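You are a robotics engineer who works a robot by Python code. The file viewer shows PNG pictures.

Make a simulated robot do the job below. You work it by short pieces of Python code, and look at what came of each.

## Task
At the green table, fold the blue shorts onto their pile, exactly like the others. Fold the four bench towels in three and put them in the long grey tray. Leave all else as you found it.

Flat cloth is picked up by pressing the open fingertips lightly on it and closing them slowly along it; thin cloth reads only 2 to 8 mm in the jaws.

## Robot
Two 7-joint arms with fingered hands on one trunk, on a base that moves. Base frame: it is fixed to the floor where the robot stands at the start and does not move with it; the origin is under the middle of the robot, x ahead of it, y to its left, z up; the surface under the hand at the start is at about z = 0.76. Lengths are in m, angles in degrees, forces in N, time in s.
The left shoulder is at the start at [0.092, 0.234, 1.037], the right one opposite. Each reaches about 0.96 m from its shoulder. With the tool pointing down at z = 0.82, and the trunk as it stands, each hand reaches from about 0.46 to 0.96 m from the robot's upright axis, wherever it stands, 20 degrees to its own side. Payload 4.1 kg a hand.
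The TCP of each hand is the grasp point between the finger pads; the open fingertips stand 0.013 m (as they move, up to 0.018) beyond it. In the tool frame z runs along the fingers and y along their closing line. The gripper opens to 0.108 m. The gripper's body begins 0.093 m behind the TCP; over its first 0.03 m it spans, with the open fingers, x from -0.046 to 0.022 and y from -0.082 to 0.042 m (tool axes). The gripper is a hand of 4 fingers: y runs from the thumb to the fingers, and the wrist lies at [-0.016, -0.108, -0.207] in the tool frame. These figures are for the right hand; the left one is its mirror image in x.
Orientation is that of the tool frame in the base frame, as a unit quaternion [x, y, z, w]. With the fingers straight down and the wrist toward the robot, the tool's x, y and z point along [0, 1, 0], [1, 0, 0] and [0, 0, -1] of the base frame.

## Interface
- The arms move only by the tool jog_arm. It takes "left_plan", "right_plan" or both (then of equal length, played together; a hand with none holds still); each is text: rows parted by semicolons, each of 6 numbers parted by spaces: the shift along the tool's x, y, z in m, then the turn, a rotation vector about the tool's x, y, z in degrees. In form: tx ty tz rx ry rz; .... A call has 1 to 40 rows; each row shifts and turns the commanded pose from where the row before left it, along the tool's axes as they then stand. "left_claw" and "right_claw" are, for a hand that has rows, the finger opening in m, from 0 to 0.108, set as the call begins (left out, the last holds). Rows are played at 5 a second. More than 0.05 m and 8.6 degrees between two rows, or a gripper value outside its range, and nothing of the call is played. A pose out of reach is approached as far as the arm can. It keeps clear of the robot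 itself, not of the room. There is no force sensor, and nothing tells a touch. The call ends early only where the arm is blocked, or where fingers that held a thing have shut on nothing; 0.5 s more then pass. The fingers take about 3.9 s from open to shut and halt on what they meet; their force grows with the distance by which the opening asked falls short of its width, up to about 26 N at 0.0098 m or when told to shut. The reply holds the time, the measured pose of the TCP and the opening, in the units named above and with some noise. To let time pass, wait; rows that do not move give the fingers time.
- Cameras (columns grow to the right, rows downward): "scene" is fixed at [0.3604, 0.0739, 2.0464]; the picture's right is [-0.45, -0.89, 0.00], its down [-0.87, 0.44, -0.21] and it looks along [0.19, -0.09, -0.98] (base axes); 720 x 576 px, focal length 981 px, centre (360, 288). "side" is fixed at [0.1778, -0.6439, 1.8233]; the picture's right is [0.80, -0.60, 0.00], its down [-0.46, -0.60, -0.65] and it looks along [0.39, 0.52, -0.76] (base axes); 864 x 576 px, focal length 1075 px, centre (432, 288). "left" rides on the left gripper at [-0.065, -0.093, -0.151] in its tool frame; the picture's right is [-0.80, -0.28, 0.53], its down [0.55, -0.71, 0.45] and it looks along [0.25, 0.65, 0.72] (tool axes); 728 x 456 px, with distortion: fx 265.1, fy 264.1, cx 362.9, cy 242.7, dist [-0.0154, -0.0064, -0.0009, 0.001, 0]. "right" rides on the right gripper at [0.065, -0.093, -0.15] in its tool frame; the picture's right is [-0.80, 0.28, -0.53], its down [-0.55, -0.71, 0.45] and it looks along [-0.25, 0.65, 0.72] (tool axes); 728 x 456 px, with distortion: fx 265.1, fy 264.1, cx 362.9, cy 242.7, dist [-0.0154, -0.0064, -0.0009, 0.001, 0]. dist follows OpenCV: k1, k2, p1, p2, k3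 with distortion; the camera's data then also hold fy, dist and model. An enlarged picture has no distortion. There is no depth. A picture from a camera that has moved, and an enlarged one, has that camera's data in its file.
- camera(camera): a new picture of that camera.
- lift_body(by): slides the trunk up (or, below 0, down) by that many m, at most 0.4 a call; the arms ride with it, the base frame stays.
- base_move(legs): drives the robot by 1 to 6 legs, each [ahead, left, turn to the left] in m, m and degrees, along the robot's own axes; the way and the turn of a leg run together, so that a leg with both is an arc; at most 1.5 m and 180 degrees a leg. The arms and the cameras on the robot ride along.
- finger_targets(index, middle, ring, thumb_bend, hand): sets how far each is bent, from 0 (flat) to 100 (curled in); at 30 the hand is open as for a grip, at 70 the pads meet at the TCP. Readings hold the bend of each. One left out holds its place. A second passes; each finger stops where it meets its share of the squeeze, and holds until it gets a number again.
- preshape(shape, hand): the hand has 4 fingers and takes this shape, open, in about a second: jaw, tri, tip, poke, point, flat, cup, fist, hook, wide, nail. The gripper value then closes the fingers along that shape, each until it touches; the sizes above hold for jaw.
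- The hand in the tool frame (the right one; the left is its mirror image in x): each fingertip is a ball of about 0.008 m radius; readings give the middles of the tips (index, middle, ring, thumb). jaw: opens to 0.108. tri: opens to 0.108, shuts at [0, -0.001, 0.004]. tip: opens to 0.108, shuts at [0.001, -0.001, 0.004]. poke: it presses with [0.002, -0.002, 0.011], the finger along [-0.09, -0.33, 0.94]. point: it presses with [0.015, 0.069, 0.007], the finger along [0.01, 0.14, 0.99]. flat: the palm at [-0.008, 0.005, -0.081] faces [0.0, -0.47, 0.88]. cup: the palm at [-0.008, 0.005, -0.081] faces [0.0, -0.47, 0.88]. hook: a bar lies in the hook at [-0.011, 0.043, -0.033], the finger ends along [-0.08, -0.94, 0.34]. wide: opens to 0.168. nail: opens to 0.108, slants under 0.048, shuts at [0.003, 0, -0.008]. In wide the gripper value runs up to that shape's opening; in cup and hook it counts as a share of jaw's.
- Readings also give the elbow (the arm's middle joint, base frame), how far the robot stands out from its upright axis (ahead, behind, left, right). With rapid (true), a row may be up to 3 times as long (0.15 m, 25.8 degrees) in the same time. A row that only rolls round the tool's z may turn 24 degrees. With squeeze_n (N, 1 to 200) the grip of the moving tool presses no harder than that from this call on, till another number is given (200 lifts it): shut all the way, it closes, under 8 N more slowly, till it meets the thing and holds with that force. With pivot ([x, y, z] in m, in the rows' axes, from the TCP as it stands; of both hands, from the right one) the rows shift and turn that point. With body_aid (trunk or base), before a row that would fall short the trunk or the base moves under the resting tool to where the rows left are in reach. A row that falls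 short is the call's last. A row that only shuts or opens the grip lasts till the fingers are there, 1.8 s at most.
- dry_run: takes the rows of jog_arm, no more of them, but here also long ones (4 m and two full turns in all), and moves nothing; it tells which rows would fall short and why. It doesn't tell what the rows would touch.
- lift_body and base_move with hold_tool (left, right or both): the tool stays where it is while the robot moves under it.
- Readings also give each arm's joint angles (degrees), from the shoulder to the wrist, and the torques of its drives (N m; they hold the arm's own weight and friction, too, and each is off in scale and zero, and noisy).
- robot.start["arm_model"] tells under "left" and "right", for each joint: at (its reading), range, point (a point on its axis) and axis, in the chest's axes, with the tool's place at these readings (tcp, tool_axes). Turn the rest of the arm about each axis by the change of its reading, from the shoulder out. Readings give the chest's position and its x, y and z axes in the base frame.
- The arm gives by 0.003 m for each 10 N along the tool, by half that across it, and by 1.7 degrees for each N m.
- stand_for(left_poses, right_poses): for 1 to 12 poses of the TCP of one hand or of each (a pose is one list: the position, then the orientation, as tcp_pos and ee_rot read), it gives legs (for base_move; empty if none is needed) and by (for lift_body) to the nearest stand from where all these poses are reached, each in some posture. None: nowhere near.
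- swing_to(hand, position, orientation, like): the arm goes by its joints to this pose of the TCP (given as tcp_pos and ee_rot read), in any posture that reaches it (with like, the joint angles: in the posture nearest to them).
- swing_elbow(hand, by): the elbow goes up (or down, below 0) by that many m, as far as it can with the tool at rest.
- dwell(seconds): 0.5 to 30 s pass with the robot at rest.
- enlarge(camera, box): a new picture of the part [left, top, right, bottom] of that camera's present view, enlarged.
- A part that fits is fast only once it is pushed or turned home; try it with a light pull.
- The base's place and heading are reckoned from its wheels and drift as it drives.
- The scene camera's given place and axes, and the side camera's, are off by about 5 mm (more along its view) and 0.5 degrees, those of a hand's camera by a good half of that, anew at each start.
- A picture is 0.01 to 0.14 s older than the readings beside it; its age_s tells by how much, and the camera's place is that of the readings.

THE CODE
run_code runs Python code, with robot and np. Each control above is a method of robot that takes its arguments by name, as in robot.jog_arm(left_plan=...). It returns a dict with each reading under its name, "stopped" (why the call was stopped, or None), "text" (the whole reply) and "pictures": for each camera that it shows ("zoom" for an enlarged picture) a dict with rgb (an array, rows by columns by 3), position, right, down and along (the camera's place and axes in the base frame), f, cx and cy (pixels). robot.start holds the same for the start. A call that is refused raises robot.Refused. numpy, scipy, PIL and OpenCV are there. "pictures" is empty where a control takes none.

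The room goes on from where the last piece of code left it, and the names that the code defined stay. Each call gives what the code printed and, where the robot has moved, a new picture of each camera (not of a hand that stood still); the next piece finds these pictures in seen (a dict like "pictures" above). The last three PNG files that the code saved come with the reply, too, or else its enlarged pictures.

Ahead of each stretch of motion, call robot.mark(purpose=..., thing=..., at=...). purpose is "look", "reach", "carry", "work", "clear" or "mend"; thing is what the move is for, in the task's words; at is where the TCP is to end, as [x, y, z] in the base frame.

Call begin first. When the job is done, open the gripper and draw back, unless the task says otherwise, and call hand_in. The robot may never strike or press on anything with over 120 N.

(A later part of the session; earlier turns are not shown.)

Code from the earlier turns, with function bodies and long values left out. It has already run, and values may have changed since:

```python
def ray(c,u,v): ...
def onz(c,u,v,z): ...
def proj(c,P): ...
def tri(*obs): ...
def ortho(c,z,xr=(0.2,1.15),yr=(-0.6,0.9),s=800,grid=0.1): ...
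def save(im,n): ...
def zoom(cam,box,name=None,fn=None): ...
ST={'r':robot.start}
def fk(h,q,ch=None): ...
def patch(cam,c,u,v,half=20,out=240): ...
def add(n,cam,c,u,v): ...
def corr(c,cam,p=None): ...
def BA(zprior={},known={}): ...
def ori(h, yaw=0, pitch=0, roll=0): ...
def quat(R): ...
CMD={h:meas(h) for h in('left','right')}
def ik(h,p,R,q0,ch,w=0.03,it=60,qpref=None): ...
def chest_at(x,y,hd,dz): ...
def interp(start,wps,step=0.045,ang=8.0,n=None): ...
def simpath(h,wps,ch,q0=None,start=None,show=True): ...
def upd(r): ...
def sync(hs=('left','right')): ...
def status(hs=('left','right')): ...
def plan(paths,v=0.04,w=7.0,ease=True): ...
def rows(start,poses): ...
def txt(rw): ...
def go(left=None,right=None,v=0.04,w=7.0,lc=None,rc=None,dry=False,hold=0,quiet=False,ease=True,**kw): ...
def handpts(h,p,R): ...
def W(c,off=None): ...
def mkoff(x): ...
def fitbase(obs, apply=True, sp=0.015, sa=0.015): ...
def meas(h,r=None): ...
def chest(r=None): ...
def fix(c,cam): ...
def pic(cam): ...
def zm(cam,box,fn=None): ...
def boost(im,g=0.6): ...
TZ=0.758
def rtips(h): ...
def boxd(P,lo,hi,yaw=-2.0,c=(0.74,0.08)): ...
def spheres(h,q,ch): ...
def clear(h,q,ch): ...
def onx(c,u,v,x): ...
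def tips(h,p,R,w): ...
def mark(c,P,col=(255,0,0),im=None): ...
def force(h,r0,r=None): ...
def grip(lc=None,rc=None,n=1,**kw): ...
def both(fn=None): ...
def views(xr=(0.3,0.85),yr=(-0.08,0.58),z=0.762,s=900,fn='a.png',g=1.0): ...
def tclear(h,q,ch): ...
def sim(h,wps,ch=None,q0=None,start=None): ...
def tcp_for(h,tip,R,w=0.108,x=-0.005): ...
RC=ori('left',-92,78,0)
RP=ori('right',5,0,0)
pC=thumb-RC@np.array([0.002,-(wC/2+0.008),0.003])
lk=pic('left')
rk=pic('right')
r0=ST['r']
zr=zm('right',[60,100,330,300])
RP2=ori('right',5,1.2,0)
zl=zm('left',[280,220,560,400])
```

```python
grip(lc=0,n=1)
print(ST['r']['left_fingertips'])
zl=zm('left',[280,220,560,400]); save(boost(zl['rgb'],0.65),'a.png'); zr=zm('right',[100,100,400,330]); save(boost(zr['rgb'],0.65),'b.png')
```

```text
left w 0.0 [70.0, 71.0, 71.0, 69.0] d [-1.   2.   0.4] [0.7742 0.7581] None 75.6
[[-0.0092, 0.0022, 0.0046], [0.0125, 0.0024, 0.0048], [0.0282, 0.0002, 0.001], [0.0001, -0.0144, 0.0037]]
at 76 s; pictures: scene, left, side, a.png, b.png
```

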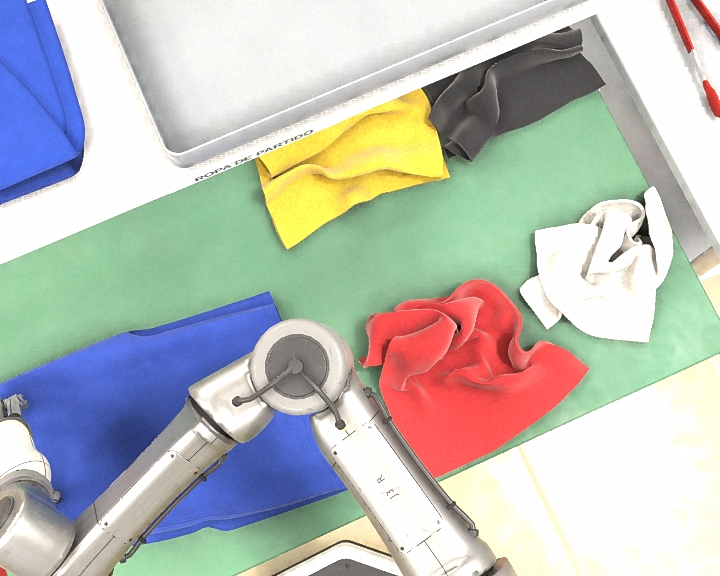

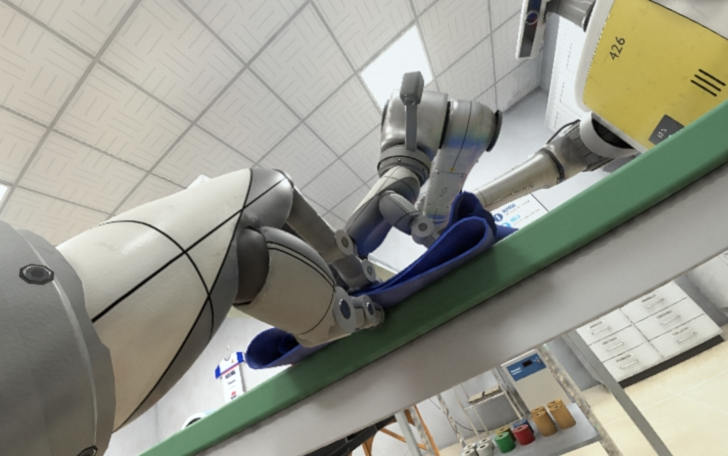

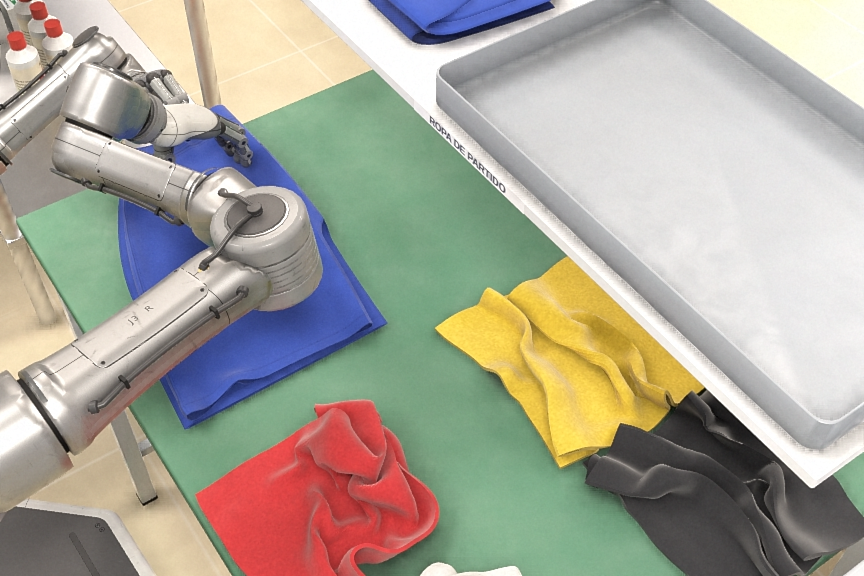

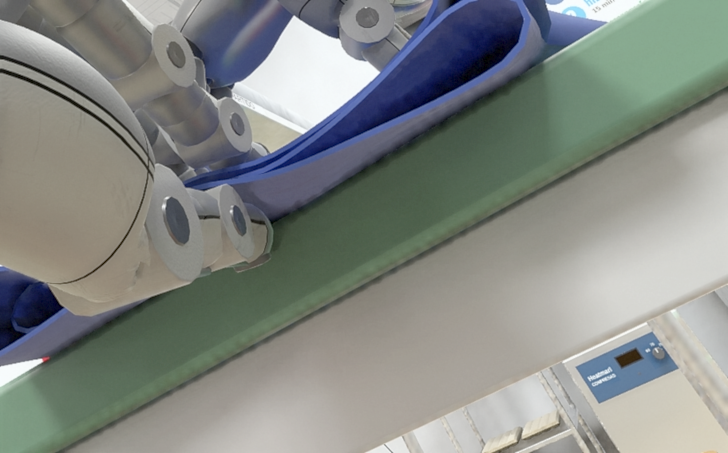

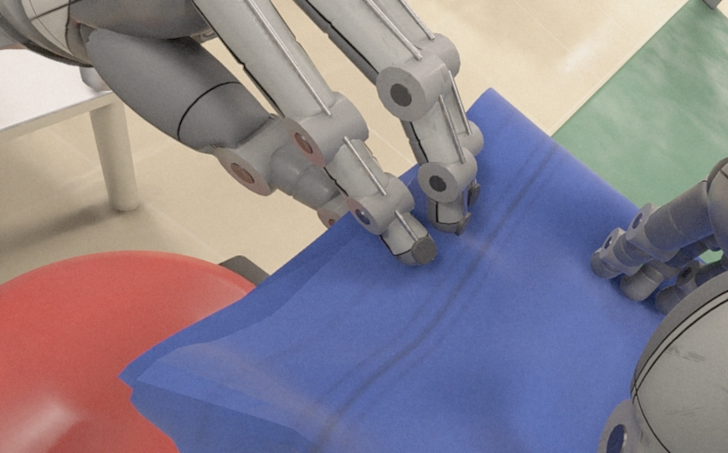

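```python
PL=[((0.609,0.516,0.776),RC),((0.608,0.505,0.81),ori('left',-92,58,0)),((0.607,0.46,0.865),ori('left',-92,32,0))]
PR=[((0.595,0.425,0.81),ori('right',5,2,0)),((0.58,0.27,0.86),ori('right',10,5,0)),((0.57,0.08,0.90),ori('right',15,8,0))]
ql=sim('left',PL);qr=sim('right',PR)
PL2=[((0.605,0.39,0.925),ori('left',-92,15,0)),((0.602,0.30,0.985),ori('left',-92,0,0)),((0.60,0.225,0.985),ori('left',-92,-10,0)),((0.597,0.12,0.915),ori('left',-92,-22,0)),((0.593,0.02,0.81),ori('left',-92,-30,0))]
sim('left',PL2,q0=ql); sim('right',[((0.55,-0.3,0.92),ori('right',15,8,0))],q0=qr)
robot.mark(purpose='work',thing='blue shorts, fold waist over legs',at=[0.593,0.014,0.795])
go(left=PL,right=PR,v=0.045,w=6)
```

```text
l [0.609 0.516 0.776] e0.000 [ 24  38   7  78 150 -90 -71] elb [0.29 0.71 0.69] wr [0.63 0.74 0.71] shelf (0.195, 14) table (0.132, 4)
l [0.608 0.505 0.81 ] e0.000 [ 28  51   0  90 144 -81 -64] elb [0.3  0.77 0.76] wr [0.63 0.74 0.83] shelf (0.157, 14) table (0.136, 3)
l [0.607 0.46  0.865] e0.000 [ 43  61 -13 104 130 -75 -46] elb [0.34 0.79 0.86] wr [0.63 0.66 0.98] shelf (0.105, 18) table (0.145, 3)
r [0.595 0.425 0.81 ] e0.000 [ 97  18 -78 108  56 -92 105] elb [0.51 0.06 1.01] wr [0.48 0.4  1.01] shelf (0.154, 18) table (0.133, 2)
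r [0.58 0.27 0.86] e0.000 [ 92  43 -73 132  57 -91  99] elb [ 0.48 -0.11  1.04] wr [0.46 0.23 1.06] shelf (0.134, 18) table (0.155, 2)
r [0.57 0.08 0.9 ] e0.000 [ 67  69 -42 144  63 -87  72] elb [ 0.36 -0.28  0.98] wr [0.44 0.03 1.09] shelf (0.109, 14) table (0.143, 4)
l [0.605 0.39  0.925] e0.000 [ 63  59 -26 108 119 -78 -27] elb [0.4  0.75 0.93] wr [0.63 0.55 1.1 ] shelf (0.079, 0) table (0.195, 3)
l [0.602 0.3   0.985] e0.000 [ 84  49 -38 103 113 -87 -12] elb [0.47 0.66 1.01] wr [0.62 0.41 1.19] shelf (0.079, 0) table (0.215, 4)
l [0.6   0.225 0.985] e0.000 [ 94  38 -46  96 108 -91  -7] elb [0.49 0.57 1.05] wr [0.62 0.3  1.21] shelf (0.093, 14) table (0.219, 4)
l [0.597 0.12  0.915] e0.000 [ 99  21 -57  85 100 -92  -4] elb [0.51 0.45 1.05] wr [0.61 0.14 1.15] shelf (0.086, 0) table (0.216, 4)
l [0.593 0.02  0.81 ] e0.000 [101   1 -66  64  93 -89  -8] elb [0.48 0.33 1.01] wr [0.61 0.01 1.04] shelf (0.062, 0) table (0.126, 17)
r [ 0.55 -0.3   0.92] e0.000 [ 48 121 -46 113 120 -40  -5] elb [ 0.08 -0.33  1.13] wr [ 0.42 -0.35  1.11] shelf (0.104, 14) table (0.134, 4)
left [0.6068 0.4604 0.8653] d [-0.2  0.4  0.3] 0.3deg w 0.0 q [40, 56, -5, 105, 126, -80, -42] elb [0.341, 0.776, 0.825]
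right [0.5693 0.08   0.8997] d [-0.7  0.  -0.3] 0.2deg w 0.1074 q [61, 60, -31, 144, 62, -98, 68] elb [0.39, -0.26, 0.919]
t 79.2 base [0.0361, 0.2552, -0.5] chest [0.0405, 0.2515, 0.9486] stopped None
at 79 s; pictures: scene, right, left, side
```

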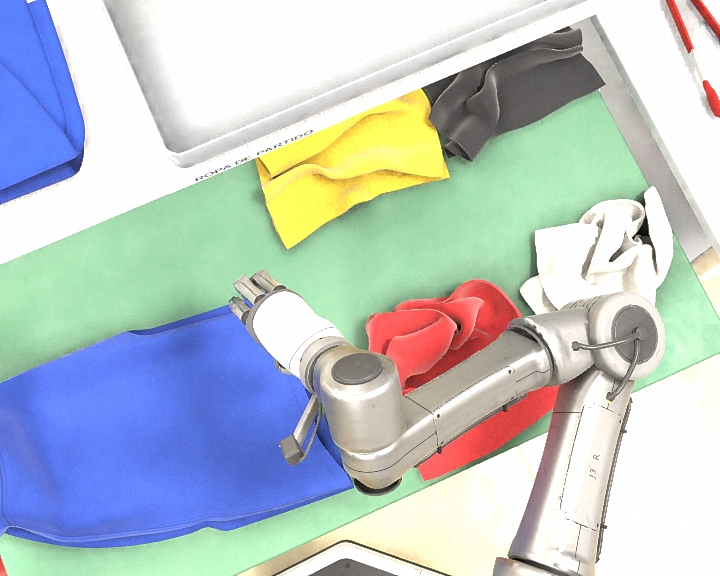

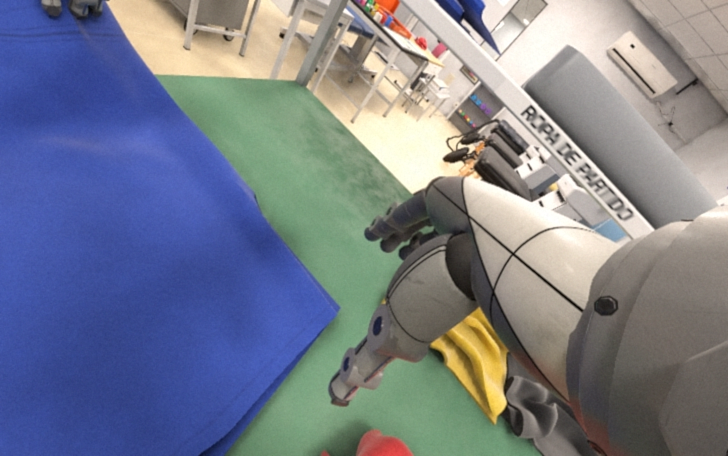

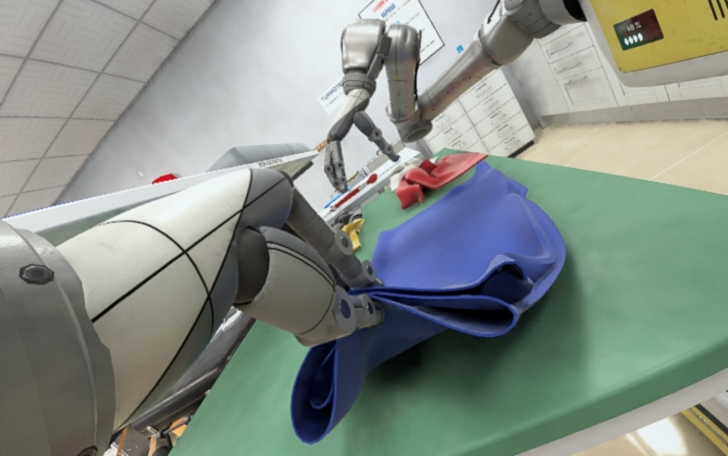

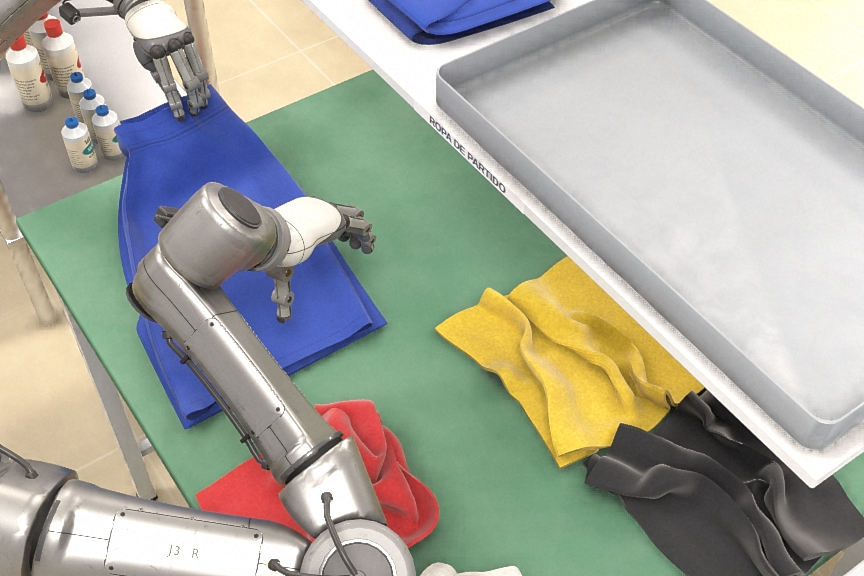

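```python
PL2=[((0.605,0.40,0.925),ori('left',-92,15,0)),((0.603,0.34,0.972),ori('left',-92,4,0)),((0.601,0.27,0.995),ori('left',-92,-5,0))]
PR2=[((0.62,0.02,0.895),ori('right',8,6,0)),((0.63,-0.10,0.89),ori('right',3,5,0)),((0.61,-0.24,0.89),ori('right',0,5,0))]
sim('left',PL2);sim('right',PR2)
go(left=PL2,right=PR2,v=0.04,w=6)
```

```text
l [0.605 0.4   0.925] e0.000 [ 60  56 -19 108 117 -84 -25] elb [0.41 0.74 0.91] wr [0.63 0.56 1.1 ] shelf (0.083, 0) table (0.188, 4)
l [0.603 0.34  0.972] e0.000 [ 76  50 -28 106 112 -90 -14] elb [0.46 0.68 0.97] wr [0.62 0.46 1.17] shelf (0.082, 0) table (0.193, 4)
l [0.601 0.27  0.995] e0.000 [ 87  42 -36 100 108 -94  -8] elb [0.49 0.61 1.02] wr [0.62 0.36 1.21] shelf (0.094, 14) table (0.195, 4)
r [0.62  0.02  0.895] e0.000 [ 61  69 -37 135  62 -89  65] elb [ 0.35 -0.29  0.95] wr [ 0.49 -0.01  1.09] shelf (0.08, 18) table (0.097, 4)
r [ 0.63 -0.1   0.89] e0.000 [ 50  82 -29 129  67 -78  55] elb [ 0.27 -0.34  0.97] wr [ 0.51 -0.12  1.09] shelf (0.07, 18) table (0.119, 4)
r [ 0.61 -0.24  0.89] e0.000 [ 30 102 -20 120  80 -57  40] elb [ 0.16 -0.36  1.04] wr [ 0.48 -0.26  1.09] shelf (0.072, 18) table (0.157, 4)
left [0.5998 0.2697 0.9947] d [-1.2 -0.3 -0.3] 0.1deg w 0.0 q [87, 42, -35, 101, 108, -94, -7] elb [0.487, 0.617, 1.015]
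right [ 0.6094 -0.2415  0.8894] d [-0.6 -1.5 -0.6] 0.1deg w 0.1074 q [21, 89, -1, 120, 75, -73, 37] elb [0.184, -0.366, 0.962]
t 83.2 base [0.0361, 0.2552, -0.5] chest [0.0402, 0.2496, 0.9487] stopped None
at 83 s; pictures: scene, right, left, side
```

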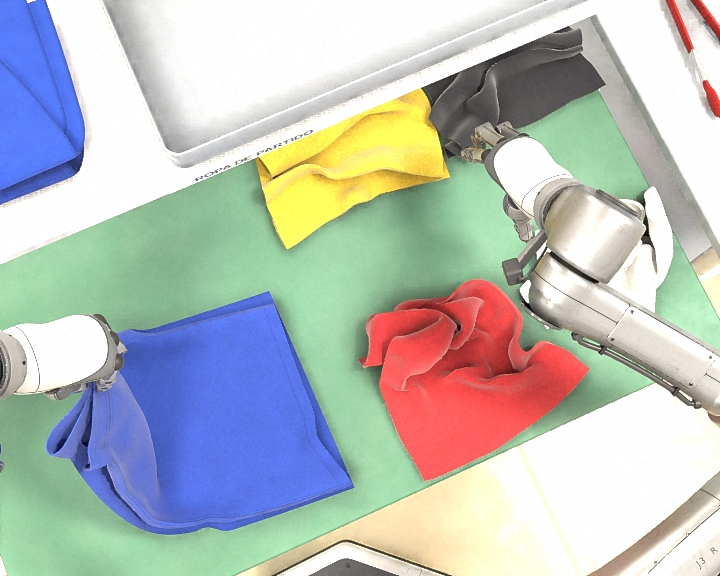

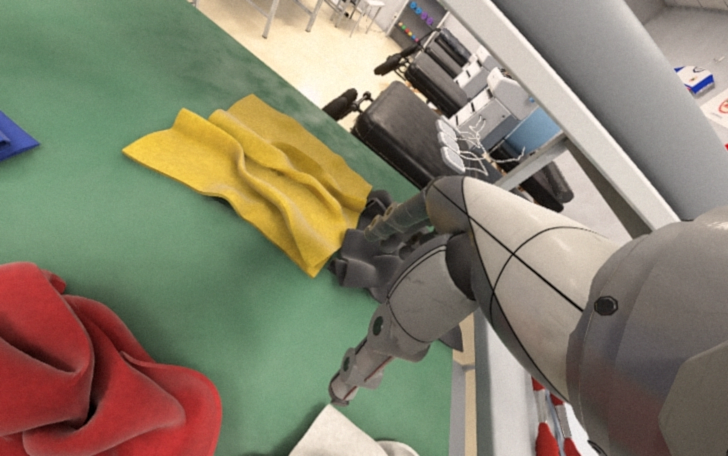

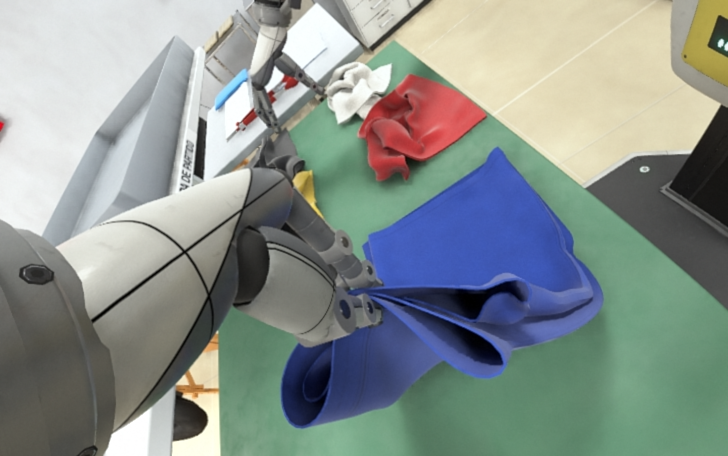

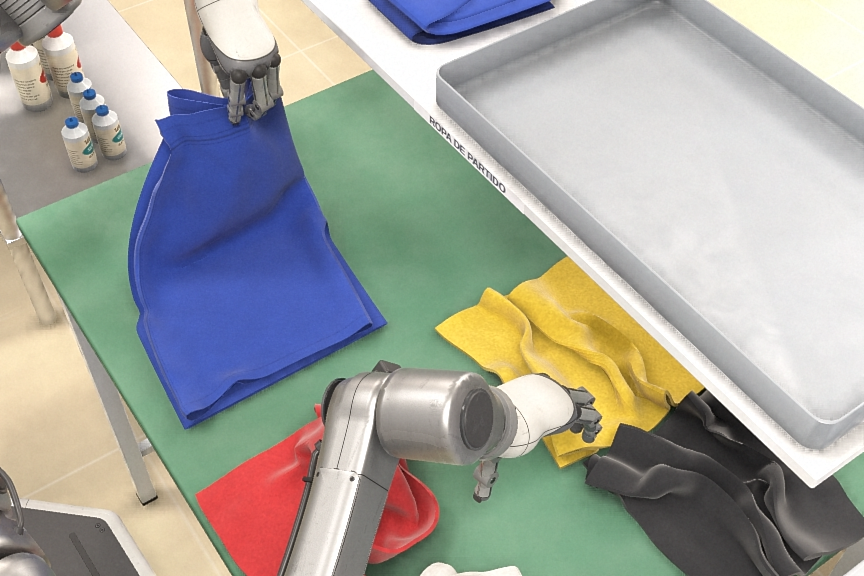

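```python
PL3=[((0.599,0.19,0.97),ori('left',-92,-16,0)),((0.596,0.11,0.91),ori('left',-92,-26,0)),((0.594,0.04,0.84),ori('left',-92,-32,0))]
sim('left',PL3)
go(left=PL3,v=0.03,w=6)
views(xr=(0.3,0.8),yr=(-0.12,0.45),s=1000)
```

```text
l [0.599 0.19  0.97 ] e0.000 [ 95  30 -45  93 102 -97  -4] elb [0.51 0.52 1.04] wr [0.62 0.24 1.2 ] shelf (0.093, 14) table (0.199, 4)
l [0.596 0.11  0.91 ] e0.000 [ 99  17 -55  82  97 -98  -4] elb [0.5  0.42 1.04] wr [0.61 0.12 1.14] shelf (0.081, 0) table (0.204, 4)
l [0.594 0.04  0.84 ] e0.000 [100   3 -61  67  92 -96  -7] elb [0.48 0.34 1.01] wr [0.61 0.02 1.07] shelf (0.063, 0) table (0.153, 17)
left [0.5935 0.0402 0.8394] d [-0.5  0.2 -0.6] 0.1deg w 0.0 q [102, 4, -64, 69, 95, -93, -6] elb [0.486, 0.348, 1.026]
t 86.3 base [0.0361, 0.2552, -0.5] chest [0.0401, 0.2483, 0.9502] stopped None
at 86 s; pictures: scene, left, side, a.png
```

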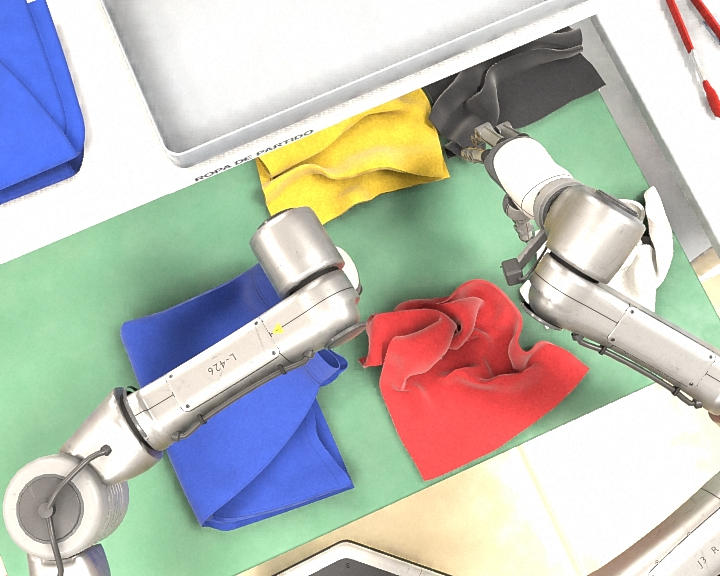

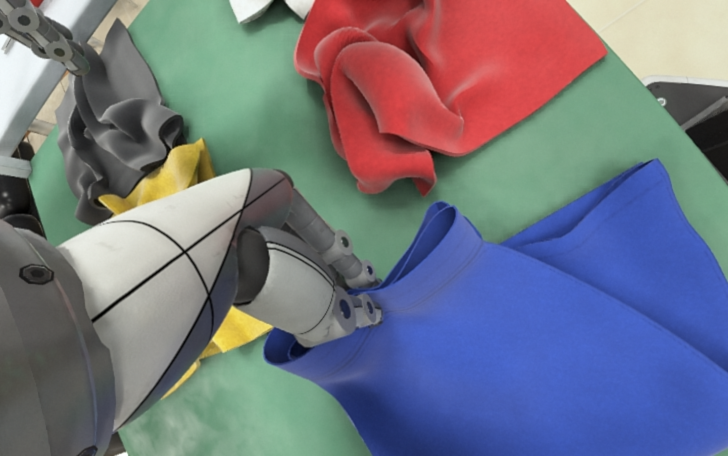

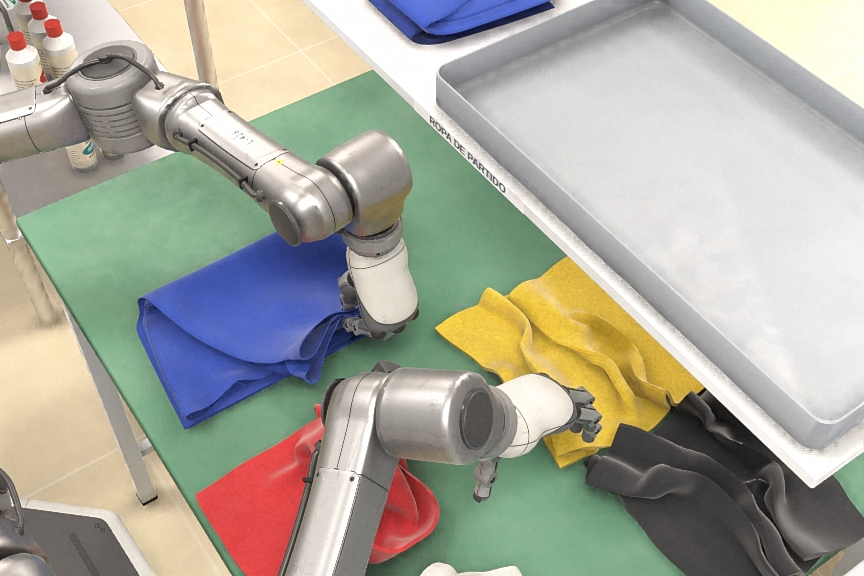

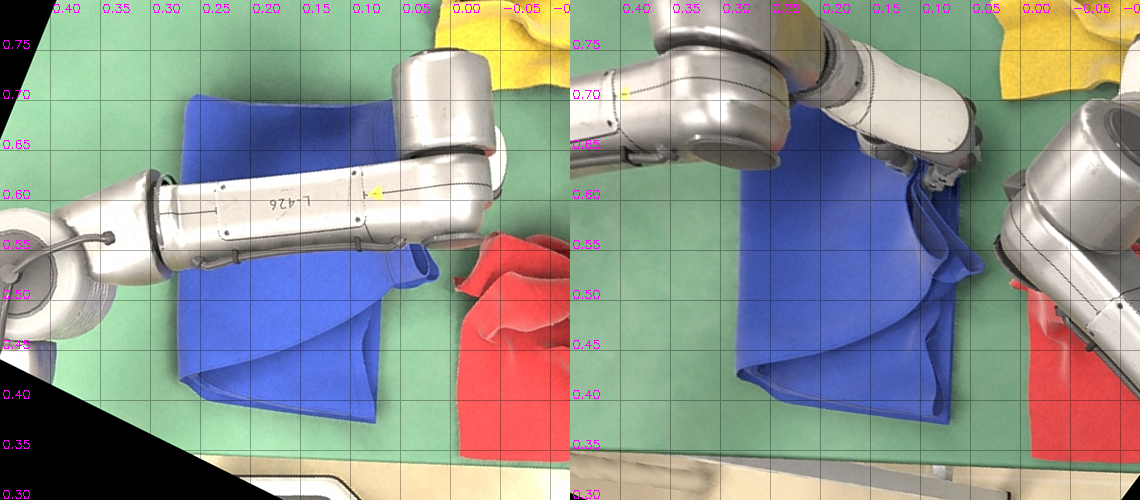

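```python
RE=ori('left',-92,-32,0)
go(left=[((0.593,0.022,0.812),RE),((0.593,0.013,0.79),RE)],v=0.015)
robot.mark(purpose='clear',thing='blue shorts',at=[0.59,-0.02,0.85])
grip(lc=0.03,n=1)
go(left=[((0.593,-0.012,0.808),RE),((0.59,-0.018,0.85),ori('left',-88,-25,0))],v=0.015)
views(xr=(0.3,0.8),yr=(-0.12,0.45),s=1000)
```

```text
left [0.592  0.0132 0.79  ] d [-1.   0.2  0. ] 0.1deg w 0.0 q [99, -1, -67, 64, 91, -90, -7] elb [0.477, 0.321, 0.997]
t 88.3 base [0.0361, 0.2552, -0.5] chest [0.04, 0.2482, 0.9501] stopped None
left w 0.0321 [59.0, 58.0, 59.0, 57.0] d [-1.  -0.1  0.1] [0.7753 0.8004] None 89.6
left [ 0.5897 -0.0186  0.8501] d [-0.3 -0.6  0.1] 0.4deg w 0.0315 q [110, 1, -72, 60, 105, -81, -6] elb [0.462, 0.312, 1.065]
t 91.2 base [0.0361, 0.2552, -0.5] chest [0.0399, 0.2481, 0.9498] stopped None
at 91 s; pictures: scene, left, side, a.png
```

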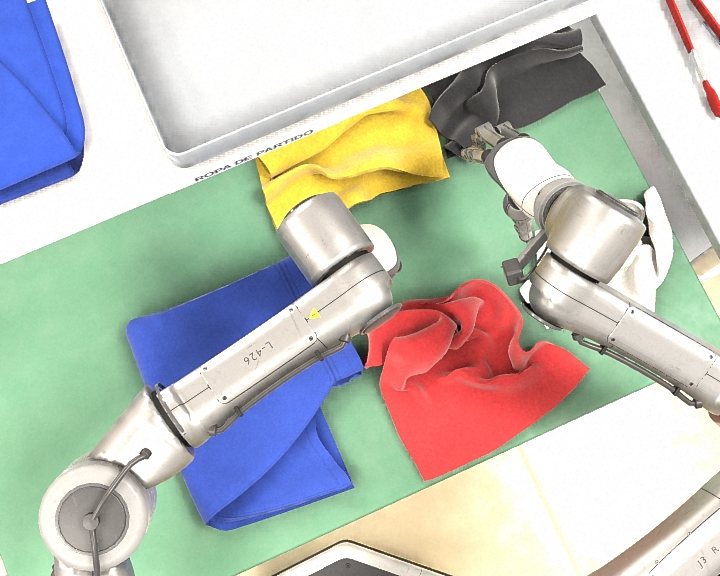

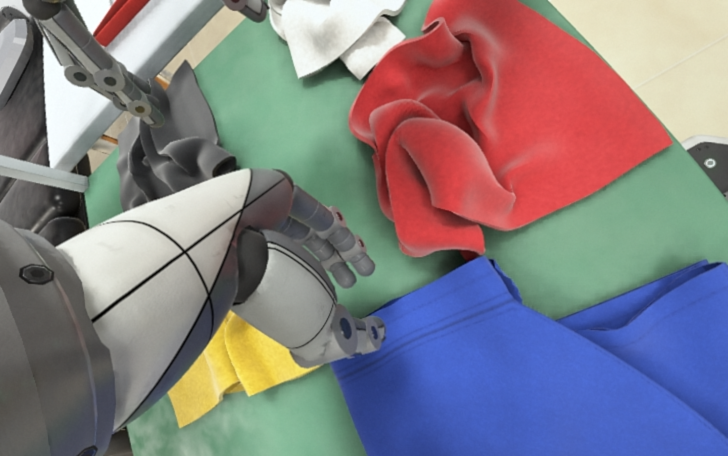

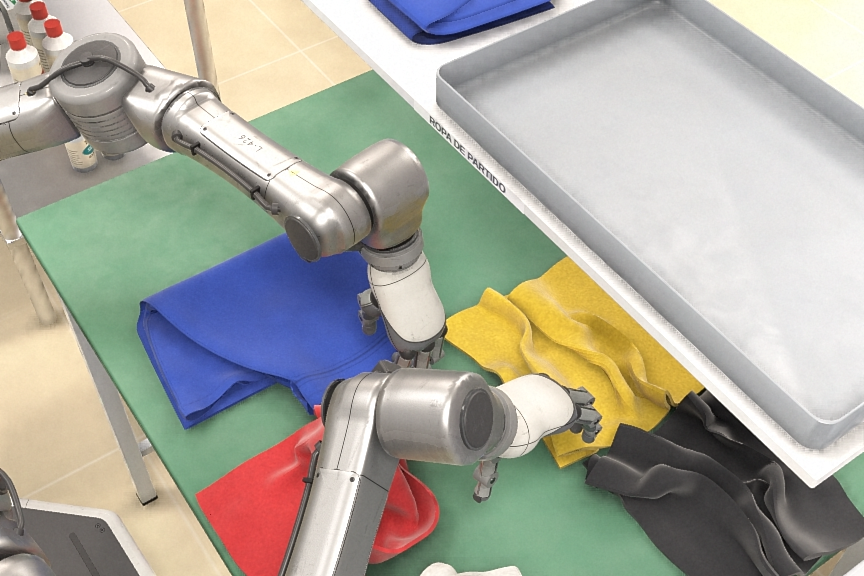

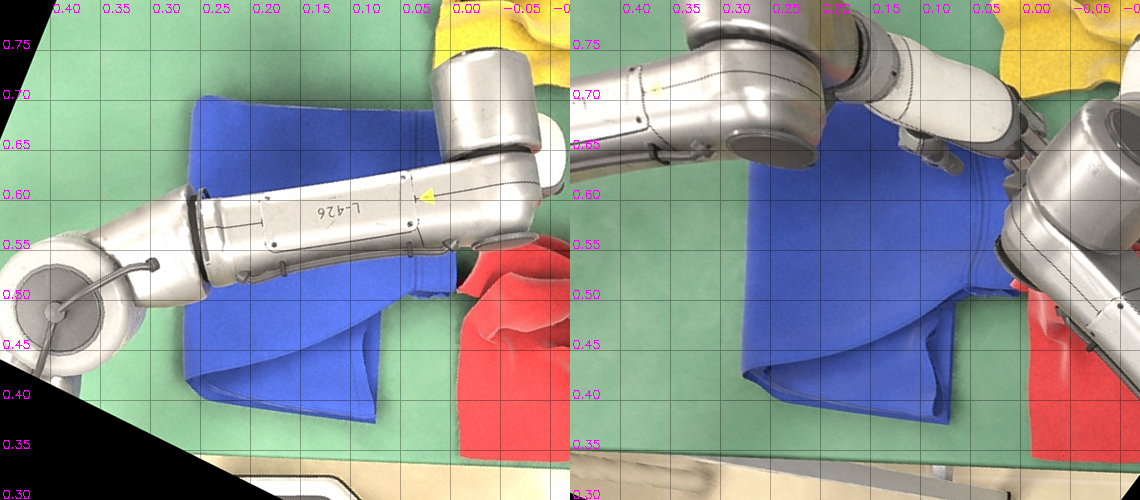

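```python
robot.mark(purpose='work',thing='blue shorts, turn the packet fold toward me',at=[0.408,0.315,0.778])
R1=ori('left',-91,1.2,0)
P1=[((0.575,0.06,0.855),ori('left',-90,-12,0)),((0.56,0.15,0.83),R1),((0.56,0.16,0.80),R1)]
P2=[((0.56,0.20,0.777),ori('left',-78,1.2,0)),((0.56,0.27,0.777),ori('left',-40,1.2,0)),((0.56,0.315,0.777),ori('left',-1.5,1.2,0))]
q=sim('left',P1); sim('left',P2,q0=q)
r0=go(left=P1,lc=0.108,v=0.03,w=5,hold=3)
go(left=[((0.56,0.16,0.777),R1)],v=0.008); print(force('left',r0).round(1),rtips('left').round(4))
```

```text
l [0.575 0.06  0.855] e0.000 [101  23 -71  92 102 -67   2] elb [0.5  0.45 1.06] wr [0.59 0.12 1.08] shelf (0.073, 0) table (0.18, 18)
l [0.56 0.15 0.83] e0.000 [ 89  41 -68 114  97 -55   1] elb [0.49 0.59 1.01] wr [0.58 0.26 1.03] shelf (0.088, 0) table (0.183, 17)
l [0.56 0.16 0.8 ] e0.000 [ 86  42 -70 116  94 -53   1] elb [0.49 0.61 0.99] wr [0.58 0.27 1.  ] shelf (0.102, 0) table (0.153, 17)
l [0.56  0.2   0.777] e0.000 [ 82  48 -73 124  79 -50  20] elb [0.47 0.65 0.98] wr [0.55 0.31 0.98] shelf (0.113, 0) table (0.13, 18)
l [0.56  0.27  0.777] e0.000 [ 77  55 -73 137  52 -68  66] elb [0.45 0.7  0.97] wr [0.48 0.35 0.98] shelf (0.143, 0) table (0.123, 2)
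l [0.56  0.315 0.777] e0.000 [ 77  51 -73 141  49 -97 103] elb [0.46 0.68 0.96] wr [0.45 0.33 0.98] shelf (0.187, 18) table (0.118, 2)
left [0.5594 0.16   0.8001] d [-0.6  0.   0.1] 0.4deg w 0.1079 q [85, 41, -68, 116, 93, -54, 2] elb [0.491, 0.612, 0.991]
t 93.4 base [0.0361, 0.2552, -0.5] chest [0.04, 0.2494, 0.9499] stopped None
left [0.5594 0.16   0.779 ] d [-0.6  0.   2. ] 0.3deg w 0.1043 q [84, 41, -71, 117, 91, -52, 2] elb [0.491, 0.613, 0.981]
t 94.7 base [0.0361, 0.2552, -0.5] chest [0.0395, 0.2495, 0.9471] stopped None
[-0.2  1.6  6.2] [[0.55   0.1026 0.7756]
 [0.5675 0.0987 0.7764]
 [0.5862 0.0966 0.7804]
 [0.5678 0.2219 0.7759]]
at 95 s; pictures: scene, left, side
```

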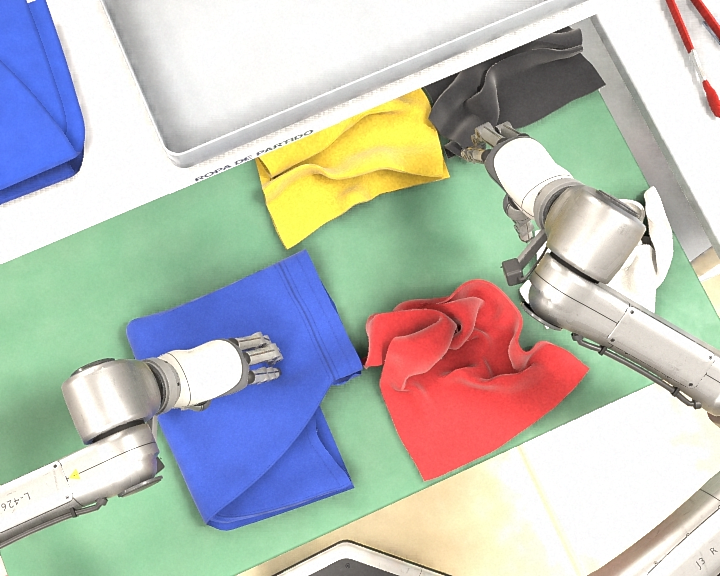

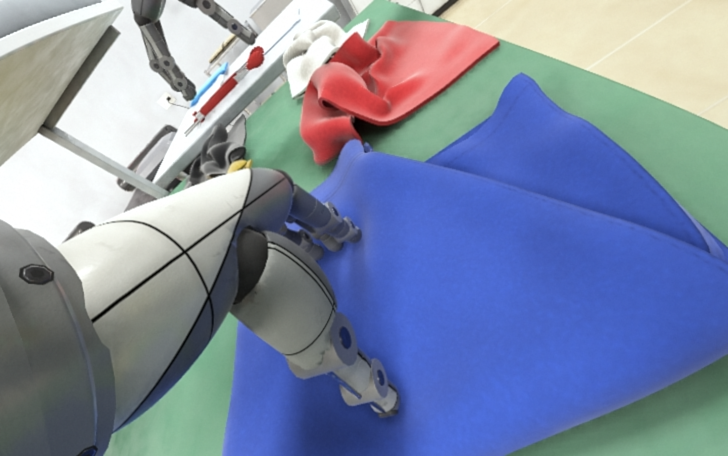

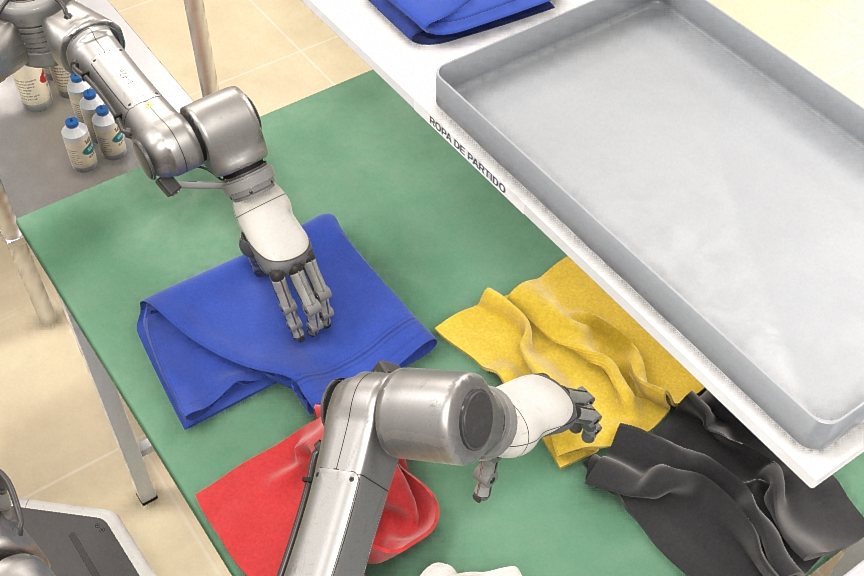

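```python
P2=[((0.562,0.20,0.777),ori('left',-80,1.2,0)),((0.572,0.27,0.777),ori('left',-42,1.2,0)),((0.585,0.315,0.777),ori('left',-1.5,1.2,0))]
go(left=P2,v=0.02,w=5)
views(xr=(0.25,0.82),yr=(0.0,0.55),s=1000)
```

```text
left [0.5841 0.3145 0.7795] d [-0.9 -0.5  2.5] 0.5deg w 0.1017 q [77, 51, -72, 138, 49, -95, 100] elb [0.459, 0.682, 0.959]
t 99.0 base [0.0361, 0.2552, -0.5] chest [0.0393, 0.2497, 0.9493] stopped None
at 99 s; pictures: scene, left, side, a.png
```

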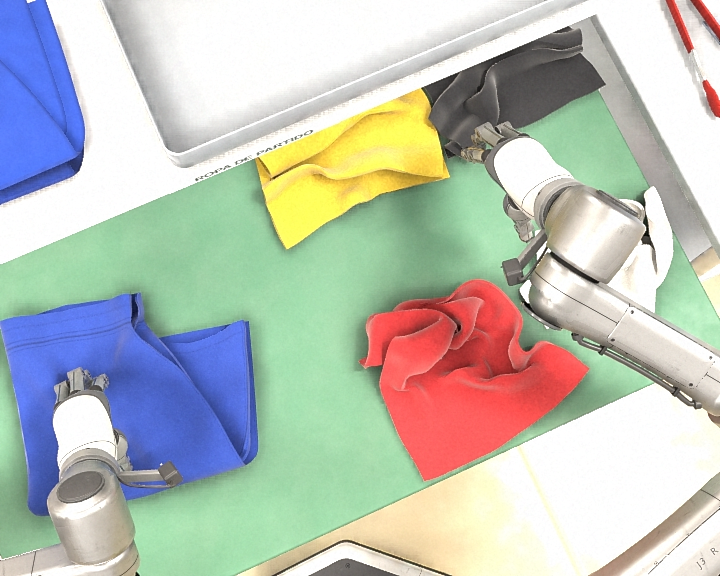

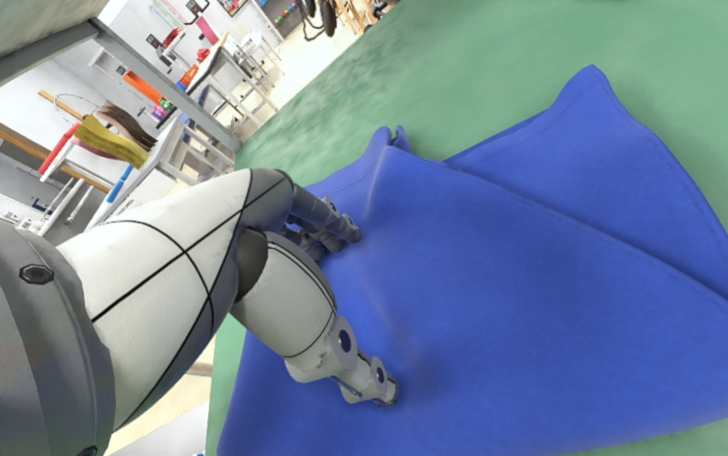

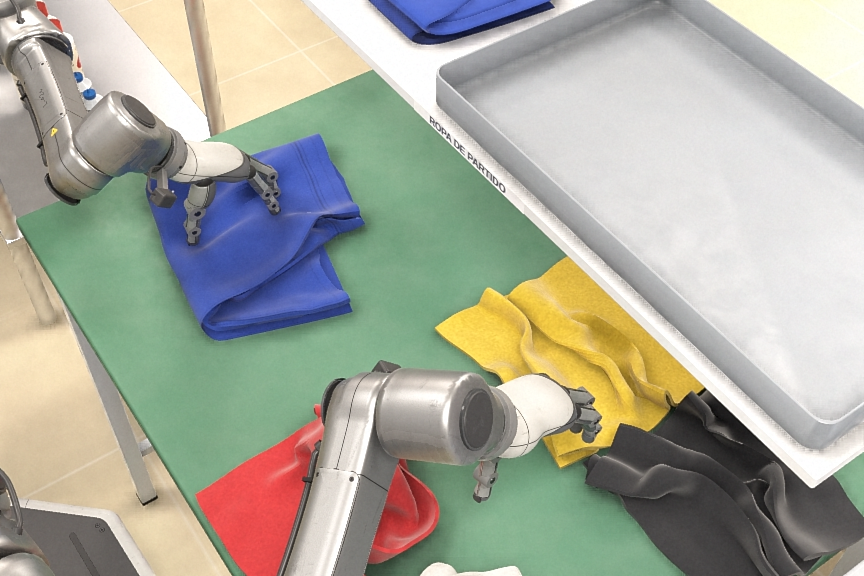

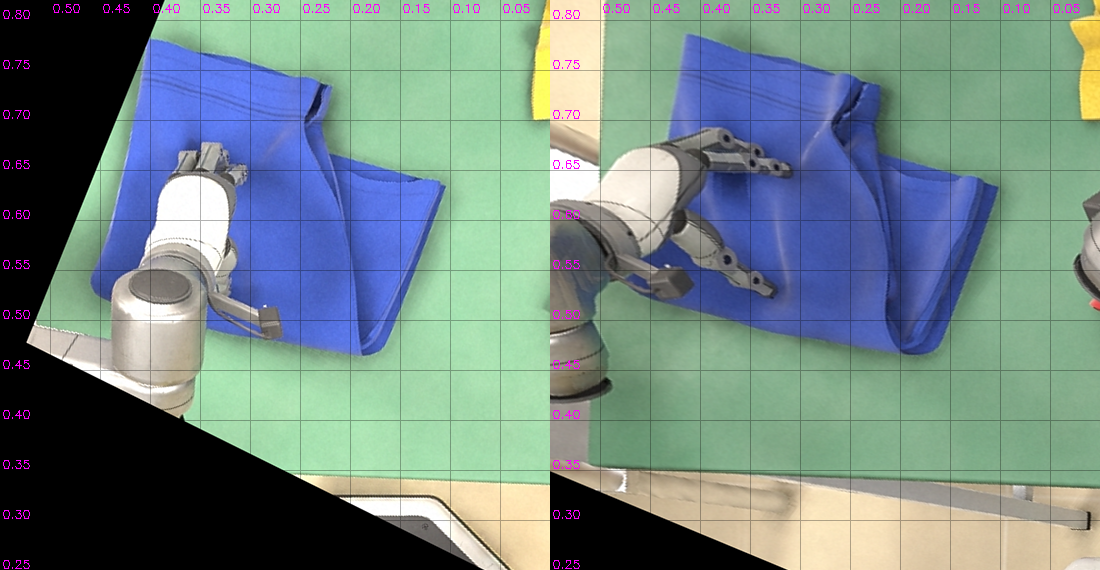

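```python
go(left=[((0.585,0.318,0.777),ori('left',11,1.2,0))],w=4)
r=upd(robot.base_move(legs=[[-0.175,0,0]])); 
p,R=meas('left'); print(p,force('left',r0).round(1)); sync(); status()
views(xr=(0.2,0.72),yr=(0.0,0.55),s=1000)
```

```text
left [0.5842 0.3175 0.7794] d [-0.8 -0.5  2.4] 0.5deg w 0.0999 q [80, 48, -74, 137, 52, -103, 113] elb [0.47, 0.661, 0.969]
t 102.7 base [0.0361, 0.2552, -0.5] chest [0.0393, 0.2495, 0.9511] stopped None
[0.40047661 0.32114346 0.7791    ] [-0.5 -2.3  7.2]
left [0.4005 0.3211 0.7791] d [0. 0. 0.] 0.0deg w 0.1003 q [80, 48, -75, 137, 52, -103, 113] elb [0.286, 0.663, 0.969]
right [ 0.4266 -0.2384  0.8896] d [0. 0. 0.] 0.0deg w 0.1074 q [21, 88, -1, 120, 74, -73, 37] elb [0.004, -0.364, 0.959]
t 107.2 base [-0.1464, 0.253, -0.2] chest [-0.1442, 0.2508, 0.9511] stopped None
at 107 s; pictures: scene, right, left, side, a.png
```

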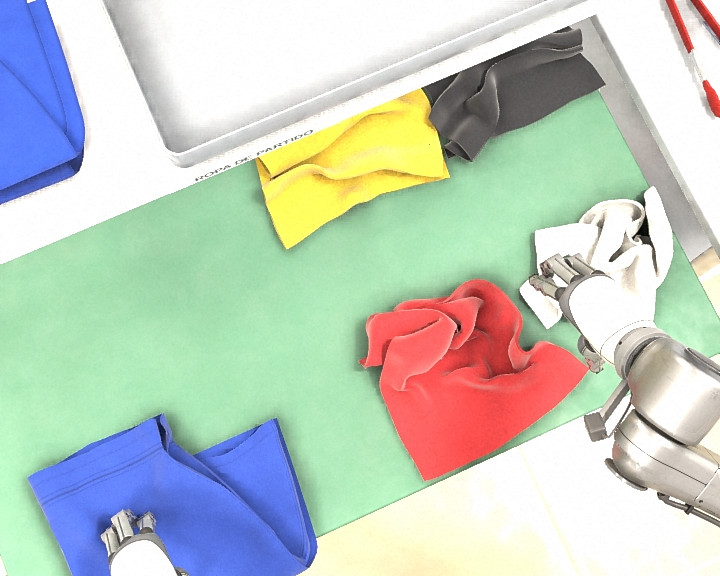

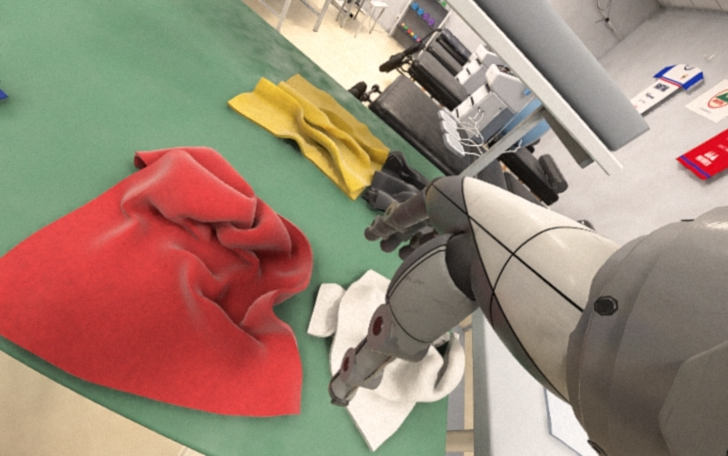

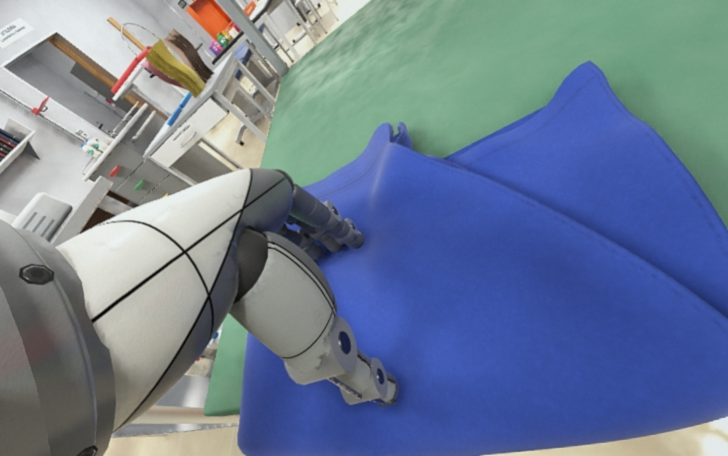

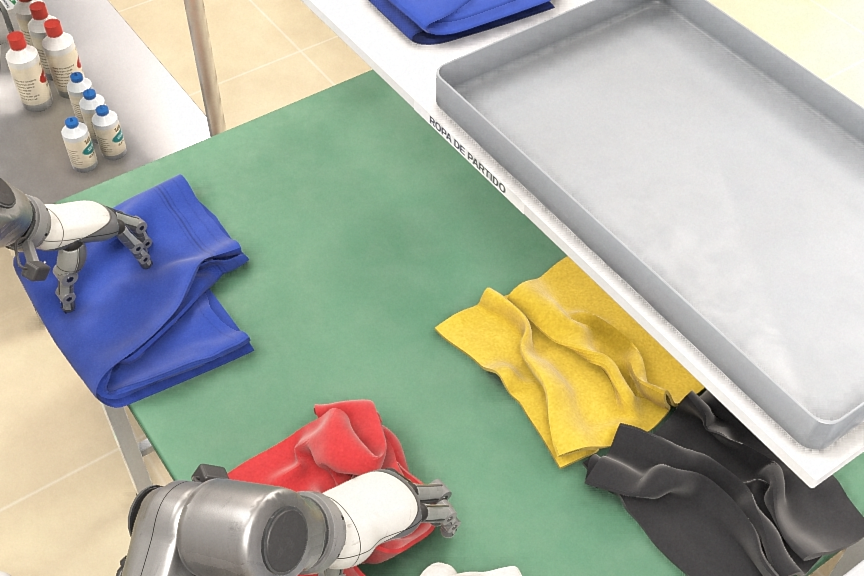

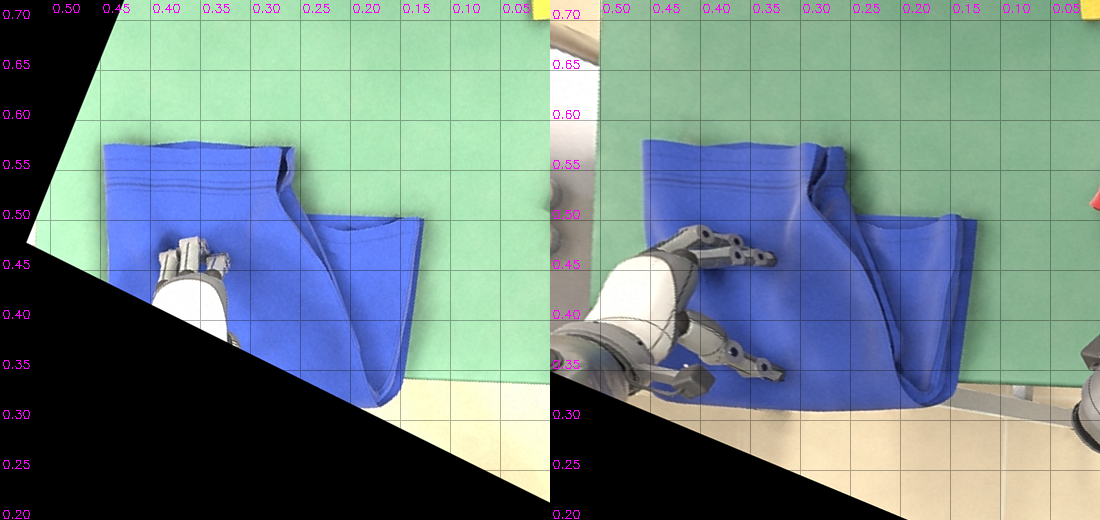

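```python
p=CMD['left'][0]
go(left=[(p+[-0.005,0,-0.002],None),(p+[-0.005,0,0.055],None)],v=[0.005,0.025],quiet=True)
robot.mark(purpose='reach',thing='blue shorts, folded edge',at=[0.335,0.395,0.773])
r=upd(robot.base_move(legs=[[-0.18,0.02,0]])); sync(); status()
CL=ori('left',-18,72,0); CR=ori('right',18,72,0)
PL=[((0.245,0.36,0.82),ori('left',-4,30,0)),((0.265,0.40,0.785),ori('left',-14,58,0)),((0.285,0.405,0.773),CL)]
PR=[((0.27,-0.05,0.86),ori('right',8,30,0)),((0.265,0.13,0.80),ori('right',15,58,0)),((0.28,0.195,0.773),CR)]
sim('left',PL);sim('right',PR)
```

```text
left [0.2124 0.3462 0.8335] d [0. 0. 0.] 0.0deg w 0.1079 q [88, 51, -72, 138, 62, -102, 114] elb [0.096, 0.686, 1.023]
right [ 0.2483 -0.2132  0.8891] d [0. 0. 0.] 0.0deg w 0.1074 q [21, 88, 0, 120, 74, -73, 37] elb [-0.174, -0.343, 0.959]
t 112.9 base [-0.3305, 0.2725, 0.5] chest [-0.3263, 0.2706, 0.9511] stopped None
l [0.245 0.36  0.82 ] e0.000 [ 74  54 -84 142  10 -95 102] elb [0.07 0.73 0.94] wr [0.05 0.39 0.95] shelf (0.464, 12) table (0.213, 17)
l [0.265 0.4   0.785] e0.000 [ 61  63 -96 129 -44 -76 117] elb [0.01 0.79 0.9 ] wr [0.04 0.47 0.8 ] shelf (0.461, 12) table (0.193, 18)
l [0.285 0.405 0.773] e0.000 [ 56  61 -96 115 -65 -75 131] elb [0.01 0.79 0.87] wr [0.07 0.49 0.73] shelf (0.456, 12) table (0.17, 18)
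r [ 0.27 -0.05  0.86] e0.000 [ 21  68 -13 138  30 -66  54] elb [-0.13 -0.31  0.83] wr [ 0.08 -0.09  0.99] shelf (0.408, 12) table (0.232, 18)
r [0.265 0.13  0.8  ] e0.000 [ 12  29 -31 132 -27 -45  50] elb [-0.15 -0.13  0.62] wr [0.04 0.05 0.82] shelf (0.41, 12) table (0.191, 18)
r [0.28  0.195 0.773] e0.000 [  4   5 -24 115 -50 -11  53] elb [-0.21  0.01  0.57] wr [0.07 0.11 0.73] shelf (0.446, 12) table (0.164, 18)
at 113 s; pictures: scene, right, left, side
```

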